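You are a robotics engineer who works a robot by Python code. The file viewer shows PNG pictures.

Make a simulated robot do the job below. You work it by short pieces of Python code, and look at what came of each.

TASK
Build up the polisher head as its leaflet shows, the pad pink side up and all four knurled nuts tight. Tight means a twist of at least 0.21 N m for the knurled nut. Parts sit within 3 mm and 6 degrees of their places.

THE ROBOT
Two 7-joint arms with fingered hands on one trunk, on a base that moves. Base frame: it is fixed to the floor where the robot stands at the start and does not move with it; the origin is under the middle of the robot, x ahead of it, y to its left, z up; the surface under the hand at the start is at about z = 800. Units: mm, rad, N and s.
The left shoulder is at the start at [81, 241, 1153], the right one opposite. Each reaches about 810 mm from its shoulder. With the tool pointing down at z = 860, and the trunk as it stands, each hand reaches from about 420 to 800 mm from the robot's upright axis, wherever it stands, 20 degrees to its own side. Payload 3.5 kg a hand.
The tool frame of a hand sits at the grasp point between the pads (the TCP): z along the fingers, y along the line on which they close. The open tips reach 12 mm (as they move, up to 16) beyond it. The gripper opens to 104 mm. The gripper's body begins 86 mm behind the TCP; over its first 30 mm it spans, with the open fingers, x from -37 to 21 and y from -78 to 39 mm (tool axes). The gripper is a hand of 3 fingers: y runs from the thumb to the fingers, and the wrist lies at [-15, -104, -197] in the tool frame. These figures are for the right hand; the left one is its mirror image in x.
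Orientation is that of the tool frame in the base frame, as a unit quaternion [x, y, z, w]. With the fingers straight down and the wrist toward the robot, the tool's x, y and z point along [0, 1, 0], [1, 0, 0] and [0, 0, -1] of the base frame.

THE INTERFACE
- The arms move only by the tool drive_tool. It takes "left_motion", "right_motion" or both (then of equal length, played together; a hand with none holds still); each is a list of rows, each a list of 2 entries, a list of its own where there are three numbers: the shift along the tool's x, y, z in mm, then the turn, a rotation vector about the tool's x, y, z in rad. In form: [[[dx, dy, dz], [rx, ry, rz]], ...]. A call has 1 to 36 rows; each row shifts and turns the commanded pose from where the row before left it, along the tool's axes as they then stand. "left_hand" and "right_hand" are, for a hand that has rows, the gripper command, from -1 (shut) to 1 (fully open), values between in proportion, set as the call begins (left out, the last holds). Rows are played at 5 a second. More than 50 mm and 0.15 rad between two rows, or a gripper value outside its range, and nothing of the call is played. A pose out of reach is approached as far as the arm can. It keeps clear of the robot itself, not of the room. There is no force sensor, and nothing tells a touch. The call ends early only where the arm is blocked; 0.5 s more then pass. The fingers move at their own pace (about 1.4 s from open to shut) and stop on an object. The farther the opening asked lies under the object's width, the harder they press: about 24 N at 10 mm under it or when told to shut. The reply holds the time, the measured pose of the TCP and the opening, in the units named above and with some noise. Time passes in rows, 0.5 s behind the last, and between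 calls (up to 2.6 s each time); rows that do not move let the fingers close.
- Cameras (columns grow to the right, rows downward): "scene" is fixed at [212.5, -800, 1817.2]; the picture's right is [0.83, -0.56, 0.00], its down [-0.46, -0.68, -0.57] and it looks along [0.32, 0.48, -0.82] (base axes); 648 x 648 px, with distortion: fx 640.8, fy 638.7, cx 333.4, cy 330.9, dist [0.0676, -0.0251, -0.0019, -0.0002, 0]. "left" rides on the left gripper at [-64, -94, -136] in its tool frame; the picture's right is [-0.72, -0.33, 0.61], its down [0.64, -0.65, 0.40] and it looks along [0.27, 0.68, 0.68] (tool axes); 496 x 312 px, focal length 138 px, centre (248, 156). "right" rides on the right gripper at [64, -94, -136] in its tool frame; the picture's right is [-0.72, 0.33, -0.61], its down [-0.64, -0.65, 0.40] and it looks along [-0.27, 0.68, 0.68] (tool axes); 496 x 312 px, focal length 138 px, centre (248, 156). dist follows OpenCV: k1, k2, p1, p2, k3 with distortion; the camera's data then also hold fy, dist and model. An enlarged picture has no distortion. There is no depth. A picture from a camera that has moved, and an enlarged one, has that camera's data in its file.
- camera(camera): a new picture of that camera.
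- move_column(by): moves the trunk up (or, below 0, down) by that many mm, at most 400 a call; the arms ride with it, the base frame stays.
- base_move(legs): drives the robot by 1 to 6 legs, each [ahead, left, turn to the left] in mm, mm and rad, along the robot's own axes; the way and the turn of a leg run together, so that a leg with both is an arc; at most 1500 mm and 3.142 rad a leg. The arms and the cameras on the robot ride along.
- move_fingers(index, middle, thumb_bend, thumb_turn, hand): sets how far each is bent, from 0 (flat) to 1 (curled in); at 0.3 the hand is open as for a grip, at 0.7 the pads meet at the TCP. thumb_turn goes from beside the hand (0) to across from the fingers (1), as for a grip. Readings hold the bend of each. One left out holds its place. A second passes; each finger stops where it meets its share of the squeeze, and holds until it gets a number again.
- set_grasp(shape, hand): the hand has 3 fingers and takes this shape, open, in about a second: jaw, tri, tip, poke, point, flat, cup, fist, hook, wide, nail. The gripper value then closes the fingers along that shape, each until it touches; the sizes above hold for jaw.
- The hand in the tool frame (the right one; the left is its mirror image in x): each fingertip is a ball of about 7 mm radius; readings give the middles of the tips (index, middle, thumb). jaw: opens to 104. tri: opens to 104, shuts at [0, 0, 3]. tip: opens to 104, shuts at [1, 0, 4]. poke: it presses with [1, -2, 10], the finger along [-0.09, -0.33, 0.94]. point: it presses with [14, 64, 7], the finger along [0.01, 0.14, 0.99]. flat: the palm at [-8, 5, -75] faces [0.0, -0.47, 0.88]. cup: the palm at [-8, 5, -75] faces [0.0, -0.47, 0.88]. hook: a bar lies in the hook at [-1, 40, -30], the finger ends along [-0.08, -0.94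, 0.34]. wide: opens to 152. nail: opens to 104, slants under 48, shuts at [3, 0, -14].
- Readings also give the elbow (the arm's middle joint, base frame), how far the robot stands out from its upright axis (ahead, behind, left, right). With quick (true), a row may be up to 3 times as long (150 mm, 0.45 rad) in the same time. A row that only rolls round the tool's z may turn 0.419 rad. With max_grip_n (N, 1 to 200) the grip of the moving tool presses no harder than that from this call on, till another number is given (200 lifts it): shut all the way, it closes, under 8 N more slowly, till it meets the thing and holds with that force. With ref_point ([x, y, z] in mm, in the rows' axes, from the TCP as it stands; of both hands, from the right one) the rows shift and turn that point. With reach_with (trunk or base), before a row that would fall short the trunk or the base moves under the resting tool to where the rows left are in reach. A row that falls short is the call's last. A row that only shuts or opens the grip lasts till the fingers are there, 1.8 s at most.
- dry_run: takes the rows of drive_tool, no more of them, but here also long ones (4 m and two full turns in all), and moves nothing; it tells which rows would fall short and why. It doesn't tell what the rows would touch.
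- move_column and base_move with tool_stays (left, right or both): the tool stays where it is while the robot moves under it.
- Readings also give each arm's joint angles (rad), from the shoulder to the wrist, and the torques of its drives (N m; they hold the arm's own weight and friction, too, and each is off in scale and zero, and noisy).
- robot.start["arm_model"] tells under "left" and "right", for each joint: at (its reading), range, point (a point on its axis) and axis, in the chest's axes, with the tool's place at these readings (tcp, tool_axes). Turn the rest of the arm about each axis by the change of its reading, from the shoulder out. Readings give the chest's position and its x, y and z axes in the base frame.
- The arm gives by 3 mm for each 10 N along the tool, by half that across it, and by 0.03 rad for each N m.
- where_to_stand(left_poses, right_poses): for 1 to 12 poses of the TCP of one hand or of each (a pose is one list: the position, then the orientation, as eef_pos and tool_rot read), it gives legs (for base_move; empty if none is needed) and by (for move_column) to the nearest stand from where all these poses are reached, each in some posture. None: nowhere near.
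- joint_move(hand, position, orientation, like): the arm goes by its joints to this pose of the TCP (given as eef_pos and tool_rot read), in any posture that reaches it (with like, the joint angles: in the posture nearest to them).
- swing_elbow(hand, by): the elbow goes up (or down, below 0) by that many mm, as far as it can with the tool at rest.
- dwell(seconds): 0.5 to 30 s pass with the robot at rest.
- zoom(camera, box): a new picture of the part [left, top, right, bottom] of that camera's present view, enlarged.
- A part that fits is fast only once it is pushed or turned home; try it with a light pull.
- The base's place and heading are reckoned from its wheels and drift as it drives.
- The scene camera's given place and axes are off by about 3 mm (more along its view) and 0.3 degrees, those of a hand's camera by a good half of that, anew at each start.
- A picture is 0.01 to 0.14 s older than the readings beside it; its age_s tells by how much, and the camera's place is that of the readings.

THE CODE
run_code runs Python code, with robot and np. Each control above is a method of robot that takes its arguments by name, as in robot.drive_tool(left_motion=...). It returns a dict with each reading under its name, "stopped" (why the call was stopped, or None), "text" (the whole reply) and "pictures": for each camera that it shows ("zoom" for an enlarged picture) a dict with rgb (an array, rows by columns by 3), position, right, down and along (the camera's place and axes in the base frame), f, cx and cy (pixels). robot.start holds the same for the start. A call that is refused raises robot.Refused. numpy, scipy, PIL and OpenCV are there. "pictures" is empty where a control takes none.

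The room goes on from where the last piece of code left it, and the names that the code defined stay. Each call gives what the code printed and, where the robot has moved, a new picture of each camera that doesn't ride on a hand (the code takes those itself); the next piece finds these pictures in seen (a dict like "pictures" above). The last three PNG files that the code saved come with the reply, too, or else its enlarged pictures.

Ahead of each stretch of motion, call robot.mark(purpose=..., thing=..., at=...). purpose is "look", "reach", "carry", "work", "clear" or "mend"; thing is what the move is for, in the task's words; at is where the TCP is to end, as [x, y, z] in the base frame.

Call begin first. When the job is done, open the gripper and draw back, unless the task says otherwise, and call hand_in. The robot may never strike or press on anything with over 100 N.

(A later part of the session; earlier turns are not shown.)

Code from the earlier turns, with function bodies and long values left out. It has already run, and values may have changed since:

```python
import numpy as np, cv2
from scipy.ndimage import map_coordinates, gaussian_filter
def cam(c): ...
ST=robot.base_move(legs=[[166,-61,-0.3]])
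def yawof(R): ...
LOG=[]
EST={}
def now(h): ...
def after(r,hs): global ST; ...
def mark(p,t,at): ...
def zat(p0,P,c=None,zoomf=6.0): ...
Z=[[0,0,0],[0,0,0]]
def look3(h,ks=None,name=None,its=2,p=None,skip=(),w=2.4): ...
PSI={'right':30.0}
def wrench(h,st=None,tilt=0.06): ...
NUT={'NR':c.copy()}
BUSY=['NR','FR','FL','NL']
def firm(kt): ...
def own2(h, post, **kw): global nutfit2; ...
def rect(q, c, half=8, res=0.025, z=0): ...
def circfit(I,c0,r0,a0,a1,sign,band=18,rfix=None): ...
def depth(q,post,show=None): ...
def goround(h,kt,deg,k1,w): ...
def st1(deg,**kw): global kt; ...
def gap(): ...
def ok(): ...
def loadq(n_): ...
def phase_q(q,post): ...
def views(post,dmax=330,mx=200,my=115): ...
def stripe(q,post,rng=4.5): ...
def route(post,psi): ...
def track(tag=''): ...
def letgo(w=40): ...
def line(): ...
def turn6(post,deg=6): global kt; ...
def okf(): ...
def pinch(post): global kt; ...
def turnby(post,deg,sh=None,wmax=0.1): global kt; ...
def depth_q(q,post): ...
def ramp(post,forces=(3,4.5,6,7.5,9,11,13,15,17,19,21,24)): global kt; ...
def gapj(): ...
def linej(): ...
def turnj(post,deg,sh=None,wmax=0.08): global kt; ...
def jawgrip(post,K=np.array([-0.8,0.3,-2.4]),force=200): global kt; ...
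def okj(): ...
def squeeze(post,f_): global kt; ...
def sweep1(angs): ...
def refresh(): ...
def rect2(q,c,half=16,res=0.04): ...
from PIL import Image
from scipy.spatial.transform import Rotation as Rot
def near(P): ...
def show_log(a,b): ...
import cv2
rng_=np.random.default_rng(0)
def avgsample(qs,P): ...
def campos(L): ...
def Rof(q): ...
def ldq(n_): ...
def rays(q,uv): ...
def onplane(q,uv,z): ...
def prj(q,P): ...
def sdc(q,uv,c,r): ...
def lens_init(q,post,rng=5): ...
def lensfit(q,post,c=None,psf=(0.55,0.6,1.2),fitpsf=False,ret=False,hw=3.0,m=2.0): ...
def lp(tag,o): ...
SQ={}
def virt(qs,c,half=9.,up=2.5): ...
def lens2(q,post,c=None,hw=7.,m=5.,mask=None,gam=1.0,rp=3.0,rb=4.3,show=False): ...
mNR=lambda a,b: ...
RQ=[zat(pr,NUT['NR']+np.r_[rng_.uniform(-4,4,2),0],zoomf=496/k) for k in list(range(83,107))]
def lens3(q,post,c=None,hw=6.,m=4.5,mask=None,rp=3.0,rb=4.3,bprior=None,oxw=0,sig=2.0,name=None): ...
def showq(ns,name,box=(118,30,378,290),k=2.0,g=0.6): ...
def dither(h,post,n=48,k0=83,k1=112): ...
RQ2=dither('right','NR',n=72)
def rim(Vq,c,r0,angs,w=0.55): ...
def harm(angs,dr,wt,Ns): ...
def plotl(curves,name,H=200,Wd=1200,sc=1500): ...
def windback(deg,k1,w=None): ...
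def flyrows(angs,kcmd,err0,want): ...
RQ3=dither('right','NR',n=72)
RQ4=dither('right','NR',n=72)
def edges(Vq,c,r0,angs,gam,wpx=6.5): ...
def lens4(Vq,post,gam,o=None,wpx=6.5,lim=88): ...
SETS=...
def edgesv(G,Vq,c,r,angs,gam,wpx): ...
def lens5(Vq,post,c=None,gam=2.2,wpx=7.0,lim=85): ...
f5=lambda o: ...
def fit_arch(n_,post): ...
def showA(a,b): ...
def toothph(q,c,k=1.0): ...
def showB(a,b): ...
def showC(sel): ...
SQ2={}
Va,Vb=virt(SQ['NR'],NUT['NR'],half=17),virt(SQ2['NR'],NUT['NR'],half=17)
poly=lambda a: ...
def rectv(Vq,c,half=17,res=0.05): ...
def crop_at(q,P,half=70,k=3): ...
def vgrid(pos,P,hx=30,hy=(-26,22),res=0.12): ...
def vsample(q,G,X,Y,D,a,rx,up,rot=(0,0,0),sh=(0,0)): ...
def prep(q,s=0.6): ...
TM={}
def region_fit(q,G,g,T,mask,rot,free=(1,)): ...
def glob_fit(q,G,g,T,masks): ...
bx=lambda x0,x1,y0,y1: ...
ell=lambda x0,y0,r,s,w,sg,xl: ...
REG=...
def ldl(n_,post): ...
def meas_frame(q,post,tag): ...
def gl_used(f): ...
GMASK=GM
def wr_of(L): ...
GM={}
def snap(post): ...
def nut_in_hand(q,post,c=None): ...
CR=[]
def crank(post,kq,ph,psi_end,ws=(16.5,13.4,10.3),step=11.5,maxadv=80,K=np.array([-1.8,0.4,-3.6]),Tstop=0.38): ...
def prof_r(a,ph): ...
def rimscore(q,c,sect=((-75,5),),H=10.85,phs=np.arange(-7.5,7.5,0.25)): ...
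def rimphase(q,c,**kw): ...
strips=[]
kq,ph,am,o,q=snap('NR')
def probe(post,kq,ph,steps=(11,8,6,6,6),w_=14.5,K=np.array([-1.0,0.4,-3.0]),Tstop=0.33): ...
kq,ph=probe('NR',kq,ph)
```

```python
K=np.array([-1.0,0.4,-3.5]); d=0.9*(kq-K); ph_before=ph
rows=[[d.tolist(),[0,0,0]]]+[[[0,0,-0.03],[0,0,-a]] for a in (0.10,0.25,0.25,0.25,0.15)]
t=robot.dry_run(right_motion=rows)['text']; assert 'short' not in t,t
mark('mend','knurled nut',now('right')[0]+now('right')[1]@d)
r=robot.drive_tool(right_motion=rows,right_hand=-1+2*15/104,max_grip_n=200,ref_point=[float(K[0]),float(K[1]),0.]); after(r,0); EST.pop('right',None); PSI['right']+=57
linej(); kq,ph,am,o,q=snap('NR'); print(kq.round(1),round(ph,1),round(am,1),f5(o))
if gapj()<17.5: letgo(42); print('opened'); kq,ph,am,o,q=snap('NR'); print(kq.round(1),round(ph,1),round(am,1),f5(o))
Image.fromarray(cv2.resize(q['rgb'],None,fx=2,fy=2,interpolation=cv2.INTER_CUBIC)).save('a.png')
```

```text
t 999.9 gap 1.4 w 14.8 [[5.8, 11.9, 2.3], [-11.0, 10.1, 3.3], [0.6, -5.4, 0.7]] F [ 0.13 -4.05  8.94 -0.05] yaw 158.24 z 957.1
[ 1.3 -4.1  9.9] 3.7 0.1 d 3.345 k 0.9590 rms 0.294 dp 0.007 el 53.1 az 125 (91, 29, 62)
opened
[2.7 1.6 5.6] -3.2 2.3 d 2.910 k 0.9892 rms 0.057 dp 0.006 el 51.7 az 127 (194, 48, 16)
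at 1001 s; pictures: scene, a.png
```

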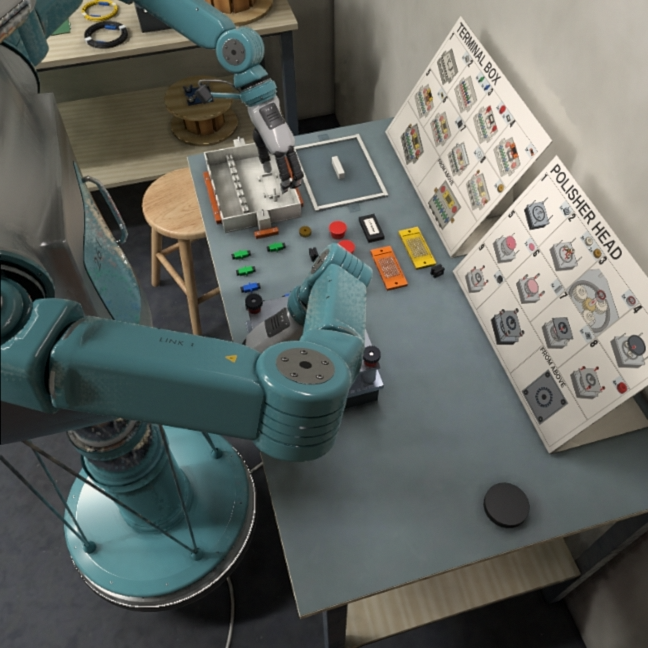

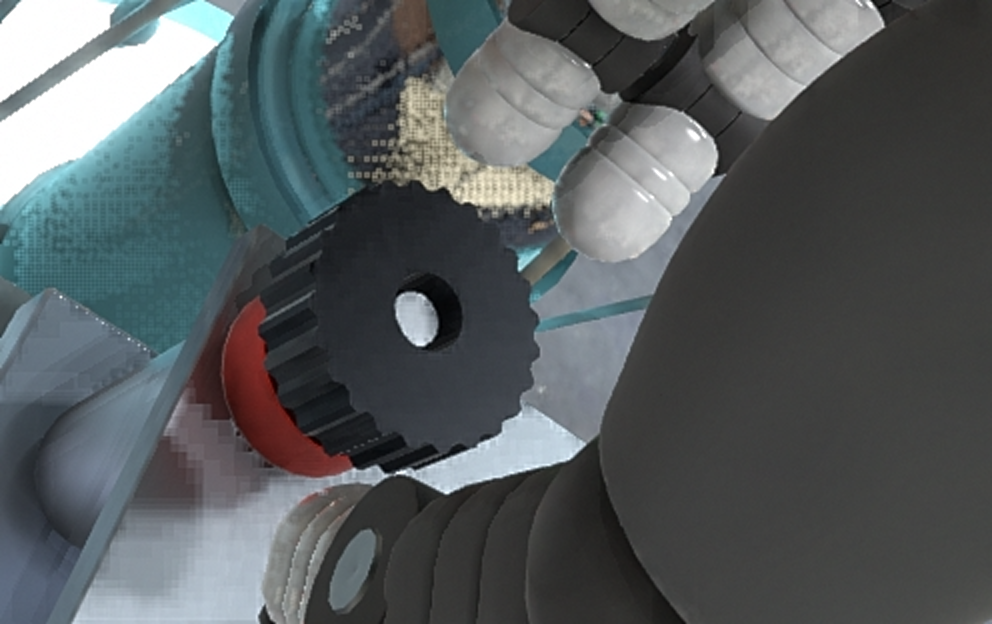

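```python
for L in LOG[-9:]: print(L['clock'],L['stopped'],L['right_eef_pos'],L['right_gripper_width'],L['chest position'],L['right_elbow'],L['right_joint angles'],wr_of(L)[[0,1,2,5]].round(2))
print(r['text'][:300])
kt=own2('right','NR',name='ph0.png')
RQ5=dither('right','NR',n=30); print(f5(lens5(virt(RQ5,NUT['NR']),'NR')))
pl=look3('left',skip=BUSY); LQ2=[zat(pl,NUT['NR']-[0,0,10]+np.r_[rng_.uniform(-6,6,2),0],zoomf=496/(83+(i*7)%29)) for i in range(6)]
GMR=GM; 
def meas_frame(q,post,tag):
    g,T=TM[post]; G=prep(q); rot,e=glob_fit(q,G,g,T,[REG[post][k] for k in GMASK[post]]); o=[]; ce=np.sqrt(1-g[3][2]**2)
    for k_,m in REG[post].items():
        if k_.startswith('edge'): continue
        x,r_=region_fit(q,G,g,T,m,rot); o.append('%s %+.3f%s'%(k_,x[0]/ce,'' if r_<0.25 else '?' if r_<0.45 else '??'))
    print(tag,rot.round(2),' '.join(o))
for q_ in LQ2: meas_frame(q_,'NR','NR')
Image.fromarray(cv2.resize(LQ2[0]['rgb'],None,fx=2,fy=2,interpolation=cv2.INTER_CUBIC)).save('a.png')
```

```text
990.5 None [416.3, -322.5, 945.9] 11.4 [178.2, -92.4, 1307.9] [240.6, -608.0, 1287.7] [1.616, 0.956, -2.175, 2.136, 1.548, -0.459, -0.531] [ 5.14  0.65  7.84 -0.15]
991.5 None [413.3, -320.9, 944.7] 10.8 [179.8, -92.3, 1306.6] [221.0, -612.8, 1270.6] [1.518, 1.021, -2.084, 2.211, 1.183, -0.489, -0.082] [ 1.83 -0.84  7.53 -0.06]
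992.2 None [413.1, -319.9, 944.9] 10.1 [179.6, -92.2, 1306.6] [207.2, -614.4, 1252.7] [1.386, 1.061, -1.962, 2.286, 0.848, -0.592, 0.328] [-1.7   2.39  9.23  0.11]
993.3 None [414.8, -321.1, 942.7] 42.0 [179.7, -92.4, 1306.6] [203.4, -614.3, 1253.0] [1.381, 1.059, -1.96, 2.281, 0.841, -0.592, 0.332] [ 0.26  0.83  0.7  -0.02]
995.3 None [415.0, -318.7, 944.6] 42.0 [178.8, -92.5, 1303.7] [268.8, -593.7, 1264.4] [1.506, 0.853, -1.976, 1.951, 1.972, -0.826, -1.274] [-0.19  0.4   0.1  -0.06]
996.6 None [418.5, -321.1, 945.5] 19.4 [178.8, -92.8, 1303.8] [268.8, -593.7, 1264.4] [1.504, 0.857, -1.97, 1.943, 1.976, -0.829, -1.283] [ 5.41  1.99  8.54 -0.06]
997.9 None [417.2, -320.3, 942.6] 42.1 [178.8, -92.5, 1303.7] [269.4, -593.6, 1263.3] [1.499, 0.853, -1.974, 1.941, 1.974, -0.829, -1.285] [-0.1   0.13 -0.06 -0.01]
999.9 stopped in row 6 (right hand): the arm was blocked; the commanded pose is now the measured one [418.0, -317.1, 957.1] 14.8 [177.7, -91.0, 1304.6] [345.0, -531.4, 1262.7] [1.515, 0.52, -1.925, 1.702, 2.042, -1.415, -2.011] [ 0.13 -4.05  8.94 -0.05]
1001.2 None [419.2, -318.0, 952.6] 40.5 [178.9, -92.3, 1305.9] [347.4, -529.9, 1258.8] [1.511, 0.522, -1.927, 1.698, 2.035, -1.407, -2.011] [ 0.53  0.01 -0.16  0.09]
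clock: 999.9
left_eef_pos: [636.5, 35.8, 984.6]
left_tool_rot: [0.999, 0.039, 0.0, 0.0]
left_gripper_width: 46.0
left_shape: jaw
left_bend: [0.52, 0.52, 0.5, 1.0]
left_fingertips: [[-8.3, 30.3, 3.2], [11.2, 29.8, 3.4], [-1.0, -32.2, 2.7]]
left_joint angles: [1.609, 1.168, -1.958, 1.852, 1.92, -0.651
right tcp [ 421.6 -318.6  952.1] read [ 419.2 -318.   952.6] yaw 158.3
 t 1001.2 cmd 157 yaw 158.32 read 157.82 kt [2.4 2.1 6.3] w [ 0.53  0.01 -0.16  0.09] phase -3.2 (0.14) radial [26.9 29.3 31.5] thumb [  0.4 -29.3   3.1] width 40.5
right tcp [ 421.6 -318.6  952.1] read [ 419.2 -318.   952.6] yaw 158.3
d 2.813 k 0.9939 rms 0.014 dp 0.003 el 51.7 az 127 (172, 41, 11)
left tcp [638.2  36.7 984.3] read [637.4  37.  984.6] yaw -85.4
NR [ 0.34  0.09 -0.04] benchL -0.063 benchR -0.008 plateL +0.066 spTop -0.123 spBot -0.097 nutFar -0.110? bore -0.125 nutNear -0.001??
NR [ 0.33  0.14 -0.04] benchL -0.071 benchR -0.008 plateL +0.066 spTop -0.108 spBot -0.087 nutFar -0.129? bore -0.123 nutNear +0.048??
NR [ 0.32  0.15 -0.04] benchL -0.059 benchR -0.009 plateL +0.063 spTop -0.116? spBot -0.067 nutFar -0.125? bore -0.121 nutNear +0.097??
NR [ 0.34  0.15 -0.04] benchL -0.047 benchR -0.011 plateL +0.057 spTop -0.123? spBot -0.061 nutFar -0.121? bore -0.123 nutNear +0.079??
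NR [ 0.35  0.18 -0.04] benchL -0.049 benchR -0.007 plateL +0.049 spTop -0.096? spBot -0.058 nutFar -0.149? bore -0.125 nutNear +0.097??
NR [ 0.3   0.13 -0.03] benchL -0.058 benchR -0.009 plateL +0.066 spTop -0.121 spBot -0.096 nutFar -0.117? bore -0.132 nutNear +0.064??
at 1001 s; pictures: ph0.png, a.png
```

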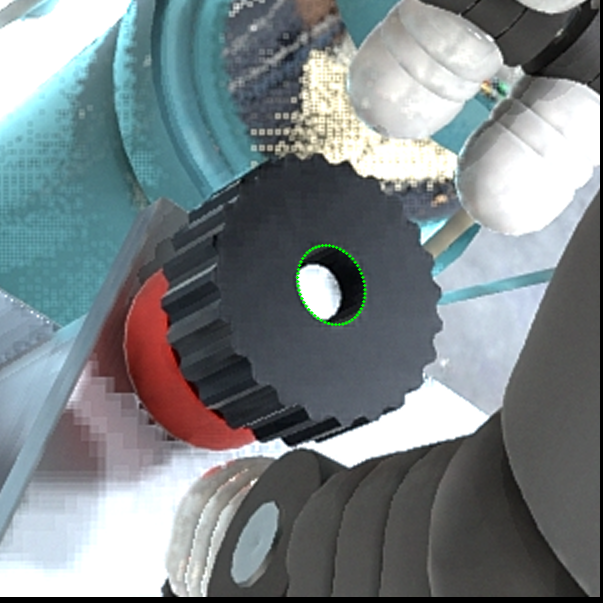

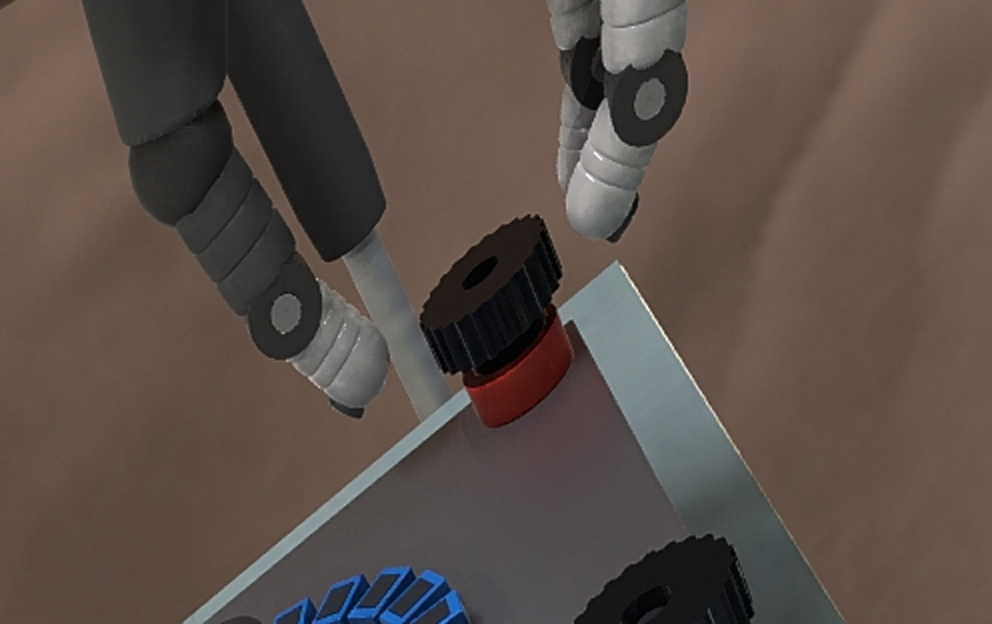

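```python
def rdg(tag,post='NR'):
    global kq,ph
    w=wrench('right')[0]; t=ST['right_fingertips']; kq,p2,am,o,q=snap(post); dph=(p2-ph+7.5)%15-7.5; ph=p2
    CR.append(dict(clock=ST['clock'],q=q,ph=p2,w=w,kq=kq))
    print('%s t%.1f psi %.0f w%.1f gap %.1f I%.0f,%.0f M%.0f,%.0f T%.1f,%.0f F %.1f %.1f %.1f T %.2f | k %s ph %.1f(%.1f) dph %+.1f d %.2f(%.2f)'%(tag,ST['clock'],PSI['right'],ST['right_gripper_width'],gapj(),t[0][0],t[0][1],t[1][0],t[1][1],t[2][0],t[2][1],w[0],w[1],w[2],w[5],kq.round(1),p2,am,dph,o['d'],o['rms'])); return w
def drv(rows,**kw):
    r=robot.drive_tool(right_motion=rows,**kw); after(r,0); EST.pop('right',None)
    if r['stopped']: print('STOPPED',r['stopped'])
    return r
PSI['right']=158; K=np.array([-1.0,0.4,-2.8]); d=kt-K
mark('mend','knurled nut',now('right')[0]+now('right')[1]@d)
drv([[[0.7*d[0],0.7*d[1],0.35*d[2]],[0,0,0]],[[0.3*d[0],0.3*d[1],0.45*d[2]],[0,0,0]],[[0,0,0.15*d[2]],[0,0,0]]]); w=rdg('down')
```

```text
down t1002.2 psi 158 w40.8 gap 42.7 I6,29 M-11,28 T0.4,-29 F 0.3 0.2 0.8 T -0.04 | k [-1.3  0.5 -2.1] ph -3.4(1.6) dph -0.2 d 2.80(0.03)
at 1002 s; pictures: scene, 8472_zoom.png
```

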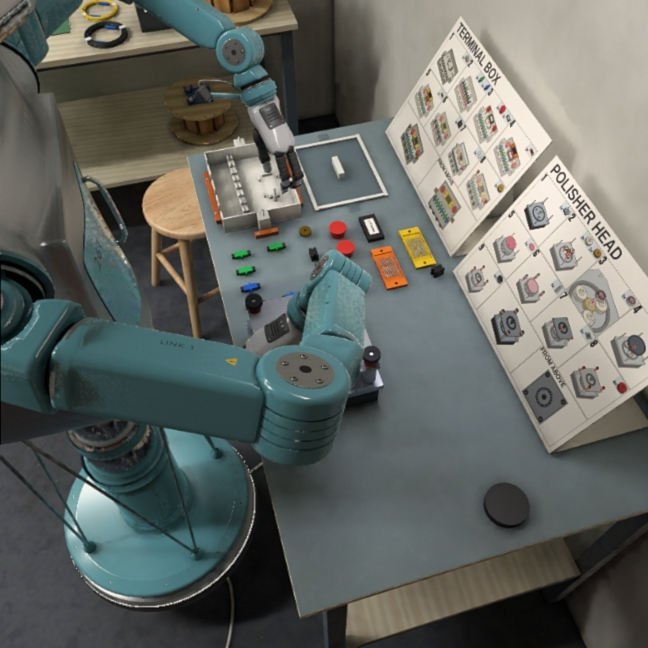

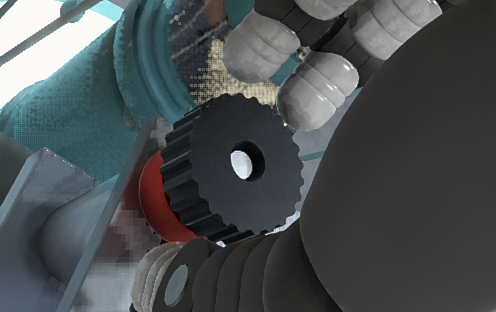

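```python
mark('mend','knurled nut',now('right')[0])
bad=lambda w:gapj()<11 or w[2]>9 or np.hypot(w[0],w[1])>11
drv([[[-0.2,0,0.6],[0,0,0]],Z,Z],right_hand=-1+2*17.5/104,max_grip_n=200); w=rdg('grip')
for i in range(3):
    if bad(w): break
    sh=np.clip(0.3*(kq-K)-0.15*w[:3],-0.8,0.8); a=float(np.radians(12))
    drv([[(sh/2).tolist(),[0,0,-a/2]]]*2,ref_point=[float(kq[0]),float(kq[1]),0.]); PSI['right']+=12; w=rdg('back')
if bad(w) or gapj()<17.5: letgo(42); w=rdg('open')
```

```text
grip t1004.0 psi 158 w20.1 gap 14.1 I8,17 M-11,13 T-0.8,-14 F 4.6 4.1 21.0 T -0.03 | k [2.6 4.2 5.6] ph 1.6(1.2) dph +5.0 d 2.78(0.03)
open t1005.3 psi 158 w39.5 gap 42.6 I6,28 M-10,28 T0.6,-29 F 0.5 0.1 -0.7 T -0.02 | k [ 0.5  1.  -4.3] ph 0.4(2.4) dph -1.3 d 2.86(0.03)
at 1005 s; pictures: scene, 8475_zoom.png, 8477_zoom.png
```

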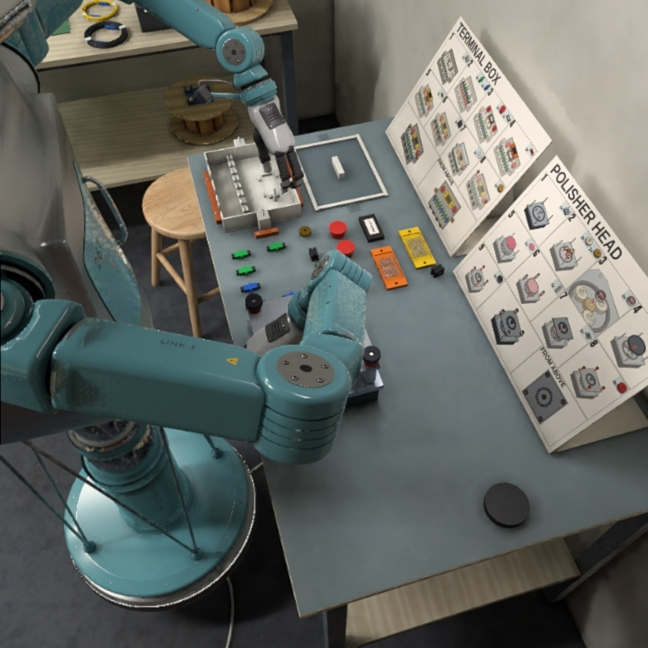

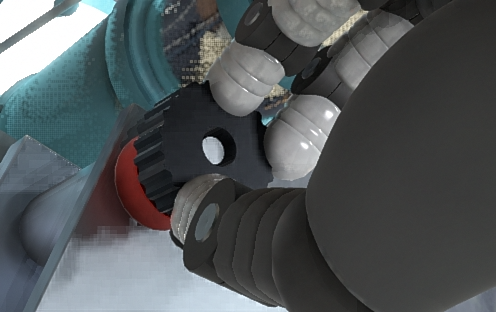

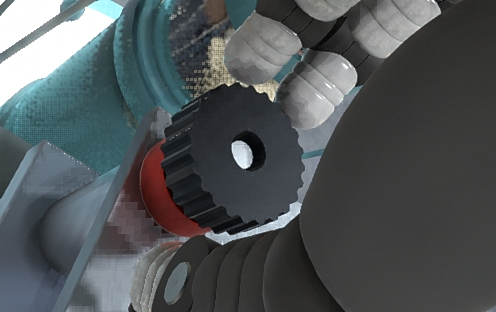

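```python
RQ6=dither('right','NR',n=40); o=lens5(virt(RQ6,NUT['NR']),'NR'); print(f5(o),np.round(toothph(RQ6[0],o['c'],o['k']),1))
pl=look3('left',skip=BUSY); LQ3=[zat(pl,NUT['NR']-[0,0,10]+np.r_[rng_.uniform(-6,6,2),0],zoomf=496/(83+(i*7)%29)) for i in range(5)]
for q_ in LQ3: meas_frame(q_,'NR','NR')
track('now')
Image.fromarray(cv2.resize(LQ3[0]['rgb'],None,fx=2,fy=2,interpolation=cv2.INTER_CUBIC)).save('a.png')
for L in LOG[-4:]: print(L['clock'],L['stopped'],L['right_eef_pos'],L['right_fingertips'],L['right_bend'])
```

```text
right tcp [ 420.  -319.7  941.8] read [ 417.5 -320.2  942.5] yaw 158.0
d 2.808 k 0.9903 rms 0.014 dp 0.004 el 49.4 az 125 (214, 50, 11) [0.3 1.7]
left tcp [638.3  36.7 984.3] read [637.9  36.5 984.5] yaw -85.4
NR [ 0.14  0.2  -0.12] benchL -0.036 benchR -0.093?? plateL +0.044 spTop -0.198 spBot -0.159 nutFar -0.151? bore -0.170 nutNear -0.001??
NR [ 0.12  0.17 -0.09] benchL -0.043 benchR -0.068?? plateL +0.041 spTop -0.168 spBot -0.141 nutFar -0.130? bore -0.152 nutNear +0.005??
NR [ 0.2   0.23 -0.13] benchL -0.034 benchR -0.099?? plateL +0.032 spTop -0.164 spBot -0.136 nutFar -0.173? bore -0.174 nutNear -0.052??
NR [ 0.22  0.31 -0.17] benchL -0.032 benchR -0.165?? plateL +0.028 spTop -0.196 spBot -0.167 nutFar -0.216? bore -0.213 nutNear -0.095??
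NR [ 0.17  0.25 -0.12] benchL -0.031 benchR -0.116?? plateL +0.031 spTop -0.146 spBot -0.107 nutFar -0.166? bore -0.167 nutNear +0.063??
left tcp [638.3  36.7 984.3] read [637.9  36.5 984.5] yaw -85.4
now 1005.3 NL -6.7(2.9,50) NR 4.6(0.1,50) FR 0.9(1.4,43) FL 4.3(1.1,50)
1001.2 None [419.2, -318.0, 952.6] [[6.2, 28.7, 4.4], [-11.0, 28.1, 4.1], [0.4, -29.3, 3.1]] [0.54, 0.54, 0.55, 1.0]
1002.2 None [416.4, -321.6, 943.2] [[6.2, 28.7, 4.4], [-11.0, 28.1, 4.1], [0.4, -29.3, 3.1]] [0.54, 0.54, 0.55, 1.0]
1004.0 None [420.5, -318.0, 948.8] [[7.5, 17.0, 3.3], [-11.4, 12.9, 3.0], [-0.8, -14.2, 0.9]] [0.63, 0.66, 0.62, 1.0]
1005.3 None [417.5, -320.2, 942.5] [[5.8, 27.9, 4.1], [-10.3, 28.5, 4.3], [0.6, -29.4, 3.0]] [0.54, 0.54, 0.55, 1.0]
at 1005 s; pictures: a.png
```

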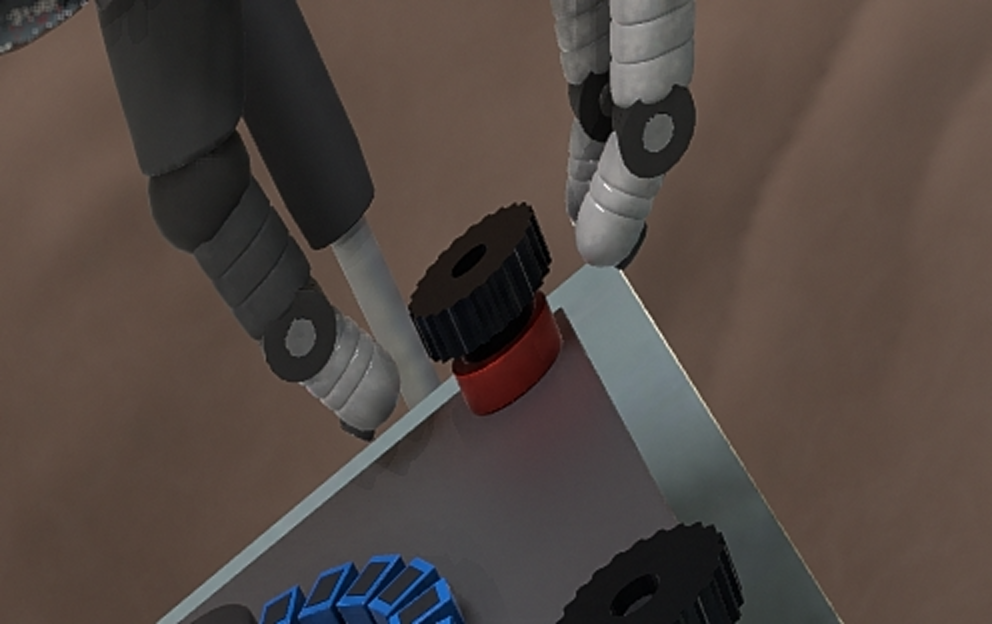

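```python
ps=cam('scene'); SQ3={}
for post in ('FL','NL'):
    SQ3[post]=[zat(ps,NUT[post]+np.r_[rng_.uniform(-8,8,2),0],zoomf=648/k) for k in range(108,124)]
    o=lens5(virt(SQ3[post],NUT[post]),post,c=NUT[post].copy(),wpx=8); ph_=np.mean([toothph(q,o['c'],o['k'])[0] for q in SQ3[post][:8]])
    print(post,f5(o),'phase %.1f'%ph_,(o['c']-NUT[post]).round(2))
g,T=TM['NR']; Tn=np.mean([vsample(q,prep(q),*g) for q in LQ3],0); Tm=np.mean([vsample(q,prep(q),*g) for q in LQ2],0)
sh_=lambda I:np.clip(255*(np.clip(I,0,255)/255)**0.7,0,255).astype(np.uint8)
Image.fromarray(cv2.resize(np.hstack([np.dstack([sh_(T),sh_(I_*T.mean()/I_.mean()),sh_(I_*T.mean()/I_.mean())]) for I_ in (Tm,Tn)]),None,fx=1.6,fy=1.6,interpolation=cv2.INTER_CUBIC)).save('a.png'); Image.fromarray(ps['rgb']).save('b.png')
```

```text
FL d 1.929 k 1.0399 rms 0.428 dp -0.023 el 50.7 az 55 (138, 136, 140) phase 5.1 [0.57 0.17 0.  ]
NL d 2.846 k 0.9997 rms 0.013 dp -0.002 el 51.9 az 68 (79, 27, 5) phase -3.3 [0.03 0.47 0.  ]
at 1005 s; pictures: a.png, b.png
```

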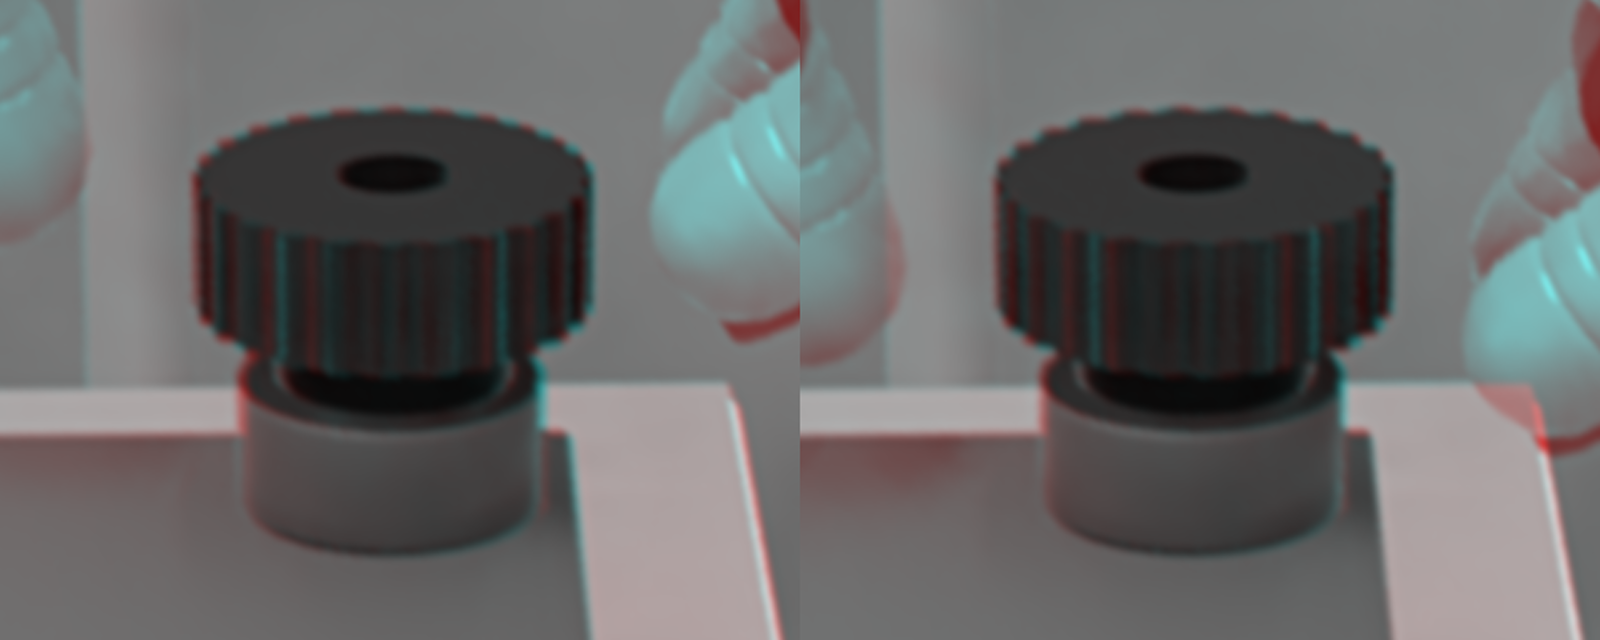

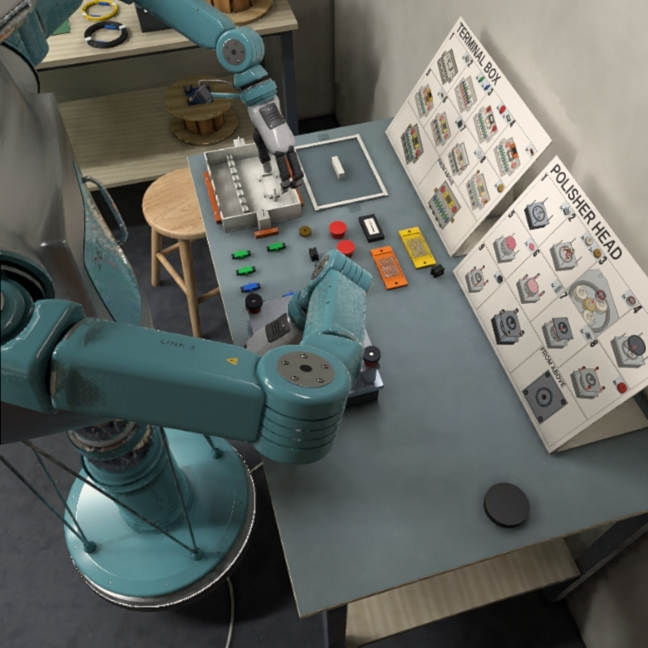

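```python
K=np.array([-1.2,0.4,-3.5]); d=0.9*(kq-K); mark('mend','knurled nut',now('right')[0]+now('right')[1]@d)
bad=lambda w:gapj()<13 or w[2]>7 or np.hypot(w[0],w[1])>10
drv([[d.tolist(),[0,0,0]],Z],right_hand=-1+2*22/104,max_grip_n=200); w=rdg('grip')
for i in range(4):
    if bad(w): break
    sh=np.clip(0.4*(kq-K)-0.15*w[:3],-0.8,0.8); a=float(np.radians(11))
    drv([[(sh/2).tolist(),[0,0,-a/2]]]*2,ref_point=[float(kq[0]),float(kq[1]),0.]); PSI['right']+=11; w=rdg('back')
if bad(w) or gapj()<17.5: letgo(42); w=rdg('open')
```

```text
grip t1006.4 psi 158 w23.0 gap 23.4 I6,17 M-11,19 T0.5,-20 F 0.2 1.7 2.7 T 0.04 | k [-0.7  0.3 -2.7] ph 0.4(1.5) dph +0.0 d 2.75(0.03)
back t1007.6 psi 169 w21.1 gap 23.6 I7,18 M-11,18 T-0.8,-21 F -0.2 1.8 3.3 T -0.00 | k [-2.3 -0.1 -2.4] ph 0.6(3.1) dph +0.3 d 2.83(0.09)
back t1008.7 psi 180 w23.5 gap 20.8 I5,17 M-11,18 T-0.4,-18 F -3.6 1.3 6.1 T 0.01 | k [-3.4  0.8 -1.5] ph 0.8(2.5) dph +0.1 d 2.81(0.08)
back t1009.9 psi 191 w21.3 gap 21.7 I6,18 M-11,18 T2.4,-18 F -3.8 0.7 4.5 T -0.07 | k [-1.9  0.7 -2.5] ph 1.0(2.7) dph +0.2 d 2.63(0.12)
back t1011.1 psi 202 w21.7 gap 22.0 I6,18 M-11,18 T-1.3,-19 F 1.3 0.4 4.5 T 0.02 | k [-0.3  1.2 -1.3] ph 2.3(2.7) dph +1.3 d 2.62(0.11)
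at 1011 s; pictures: scene, 8580_zoom.png, 8582_zoom.png, 8584_zoom.png
```

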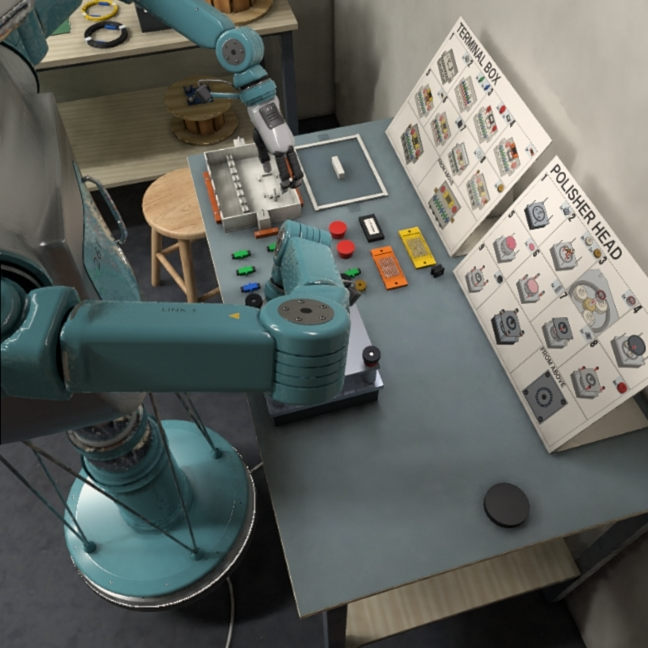

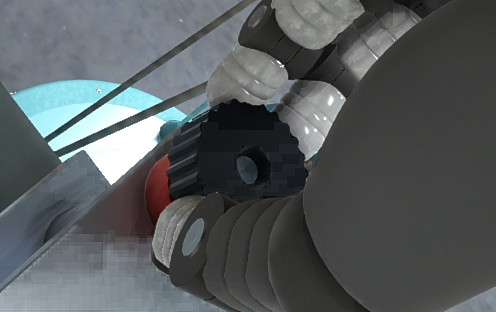

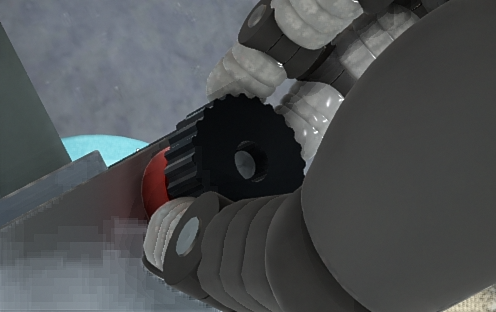

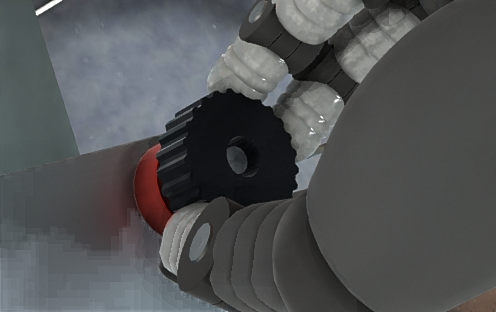

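```python
F_=wrench('right')[0][:3]; ref=kq[:2]-0.3*F_[:2]; print(ref)
angs=[0.30,0.41,0.41,0.41]; sh=np.r_[0.6*(ref-np.array([-1.5,0.4])),0.8]
rows=[[(sh if i==0 else np.zeros(3)).tolist(),[0,0,a]] for i,a in enumerate(angs)]; rp=[float(ref[0]-sh[0]),float(ref[1]-sh[1]),0.]
t=robot.dry_run(right_motion=rows)['text']; assert 'short' not in t,t
mark('work','knurled nut',now('right')[0])
drv(rows,right_hand=-1+2*13/104,max_grip_n=200,ref_point=rp); PSI['right']-=round(np.degrees(sum(angs))); linej()
firm_=gapj()>17 and wrench('right')[0][2]<6
if not firm_: letgo(42)
w=rdg('firm' if firm_ else 'open')
```

```text
[-0.65628291  1.03046365]
STOPPED stopped in row 4 (right hand): the arm was blocked; the commanded pose is now the measured one
   t 1015.7 gap -3.8 w 12.2 [[6.7, 9.2, 2.4], [-11.2, 13.5, 2.7], [-0.3, 0.1, -2.3]] F [-0.15 -5.57  7.25  0.03] yaw 114.01 z 955.7
open t1016.7 psi 114 w41.6 gap 41.9 I7,28 M-11,28 T-0.1,-29 F -0.1 0.1 0.0 T -0.04 | k [-8.   2.4  6.1] ph 1.4(3.3) dph -1.0 d 2.79(0.03)
at 1017 s; pictures: scene, 8589_zoom.png
```

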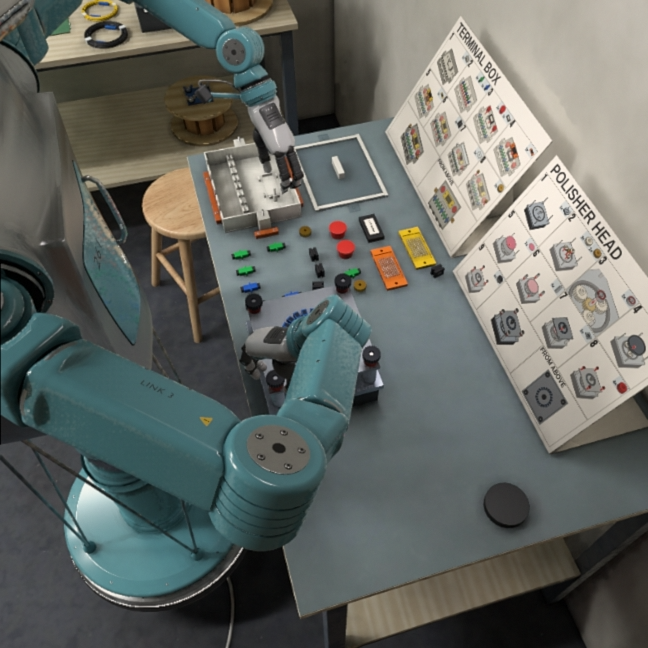

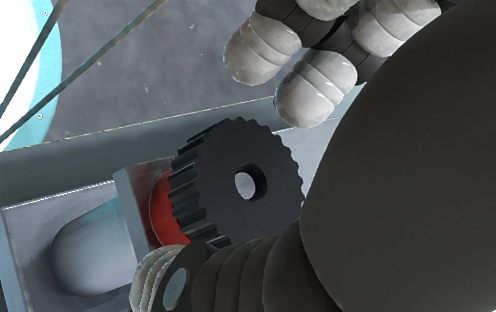

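```python
ps=cam('scene'); SQ4=[zat(ps,NUT['NR']+np.r_[rng_.uniform(-8,8,2),0],zoomf=648/k) for k in range(108,140)]
V4=virt(SQ4,NUT['NR'],half=17); o=lens5(V4,'NR',c=NUT['NR'].copy(),wpx=8); print(f5(o),(o['c']-NUT['NR']).round(2),[round(lens5(virt(SQ4[i::2],NUT['NR']),'NR',c=NUT['NR'].copy(),wpx=8)['d'],3) for i in (0,1)])
Image.fromarray(np.hstack([np.clip(255*(np.clip(rectv(v_,o['c']),0,255)/255)**0.5,0,255).astype(np.uint8) for v_ in (Vb,V4)])).save('a.png')
RQ7=dither('right','NR',n=30); print(f5(lens5(virt(RQ7,NUT['NR']),'NR'))); track('now')
for L in LOG[-4:]: print(L['clock'],L['right_eef_pos'],L['right_fingertips'],wr_of(L)[[0,1,2,5]].round(2))
Image.fromarray(np.zeros((8,8,3),np.uint8)).save('b.png')
```

```text
d 2.806 k 0.9977 rms 0.015 dp -0.000 el 59.0 az 67 (141, 36, 6) [-0.06  0.29  0.  ] [np.float64(2.808), np.float64(2.803)]
right tcp [ 412.6 -325.7  952.2] read [ 410.8 -325.7  952.1] yaw 114.6
d 2.777 k 0.9954 rms 0.011 dp 0.002 el 50.3 az 79 (127, 44, 14)
left tcp [638.3  36.4 984.2] read [636.8  36.5 983.9] yaw -85.4
now 1016.7 NL -5.1(2.6,50) NR 0.4(1.0,42) FR 1.3(1.3,45) FL -6.2(1.5,50)
1009.9 [418.3, -323.0, 944.2] [[5.6, 18.3, 4.4], [-10.8, 18.1, 4.6], [2.4, -18.5, 2.5]] [-3.83  0.68  4.46 -0.07]
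1011.1 [418.1, -321.5, 945.3] [[5.6, 18.3, 4.4], [-10.8, 18.1, 4.6], [-1.3, -18.8, 3.5]] [1.33 0.45 4.49 0.02]
1015.7 [409.7, -323.0, 955.7] [[6.7, 9.2, 2.4], [-11.2, 13.5, 2.7], [-0.3, 0.1, -2.3]] [-0.15 -5.57  7.25  0.03]
1016.7 [410.8, -325.7, 952.1] [[6.8, 28.2, 4.5], [-11.0, 27.6, 3.7], [-0.1, -29.0, 3.5]] [-0.13  0.14  0.02 -0.04]
at 1017 s; pictures: a.png, b.png
```

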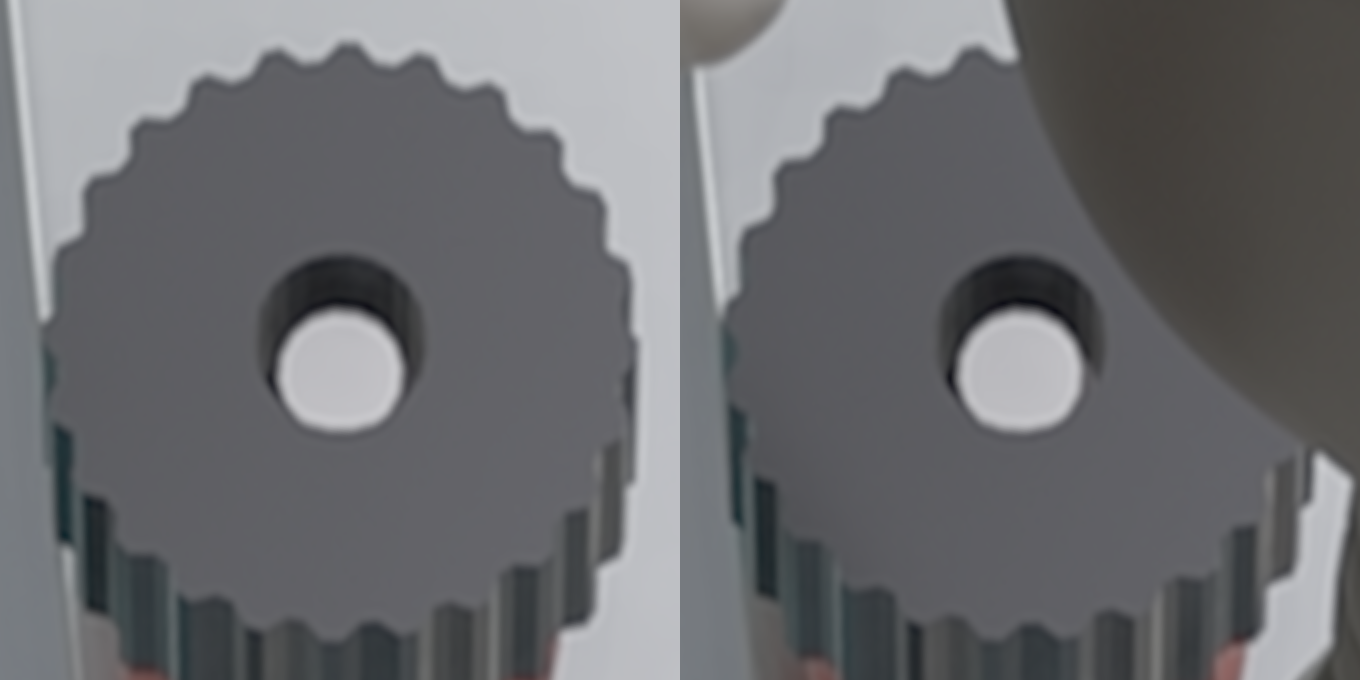

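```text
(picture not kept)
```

```python
def scene_set(post,n=64): return [zat(ps,NUT[post]+np.r_[rng_.uniform(-8,8,2),0],zoomf=648/(108+i%36)) for i in range(n)]
def lens6(qs,post):
    Vq=virt(qs,NUT[post]); o=lens5(Vq,post,c=NUT[post].copy(),wpx=8); c=o['c']; a0=np.radians(o['az']); G=Vq['rgb'].astype(float).mean(2); k=o['k']
    thp=np.radians(np.arange(-85,85.1,2.)); e1=edgesv(G,Vq,c-[0,0,o['d']*k],k*3.03*poly(a0+thp),a0+thp,2.2,8)[0]; px=np.linalg.lstsq(np.c_[np.cos(thp),np.sin(thp),np.ones(len(thp))],e1,rcond=None)[0]
    thb=np.radians(np.r_[np.arange(-42,42.1,2.),np.arange(150,210.1,1.5)]); e2=edgesv(G,Vq,c,k*4.39,a0+thb,2.2,8)[0]; bx_=np.linalg.lstsq(np.c_[np.cos(thb),np.sin(thb),np.ones(len(thb))],e2,rcond=None)[0]
    o['across']=bx_[1]-px[1]; o['ph']=np.mean([toothph(q,c,k)[0] for q in qs[:10]]); return o
SQ5={p:scene_set(p) for p in ('FL','NL','FR')}
for post in ('FL','NL','FR','NR'):
    for nm,S_ in (('963',SQ),('976',SQ2),('1017',SQ5 if post!='NR' else {'NR':SQ4})):
        if post=='NR' and nm=='963': continue
        o=lens6(S_[post],post); print(post,nm,'d %.3f across %+.3f ph %.1f'%(o['d'],o['across'],o['ph']),o['lv'],'rms %.3f'%o['rms'],(o['c']-NUT[post])[:2].round(3))
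```

```text
FL 963 d 2.807 across -0.036 ph 3.4 (113, 35, 6) rms 0.012 [0.025 0.357]
FL 976 d 2.803 across -0.016 ph 3.9 (113, 35, 5) rms 0.012 [0.02 0.36]
FL 1017 d 2.815 across -0.014 ph -2.7 (113, 35, 5) rms 0.012 [0.025 0.372]
NL 963 d 2.847 across -0.017 ph -4.7 (79, 27, 5) rms 0.012 [0.029 0.489]
NL 976 d 2.849 across -0.013 ph -4.6 (79, 27, 5) rms 0.011 [0.024 0.497]
NL 1017 d 2.848 across -0.011 ph -1.8 (79, 26, 5) rms 0.013 [0.026 0.502]
FR 963 d 2.784 across -0.041 ph 3.3 (234, 54, 8) rms 0.011 [0.039 0.357]
FR 976 d 2.782 across -0.044 ph 3.6 (234, 53, 8) rms 0.011 [0.038 0.357]
FR 1017 d 2.780 across -0.045 ph 6.2 (234, 53, 8) rms 0.010 [0.026 0.364]
NR 976 d 2.828 across -0.052 ph 5.0 (146, 38, 7) rms 0.015 [-0.05   0.286]
NR 1017 d 2.806 across -0.052 ph 1.5 (141, 36, 6) rms 0.015 [-0.062  0.285]
at 1017 s; pictures: 8855_zoom.png, 8856_zoom.png, 8857_zoom.png
```

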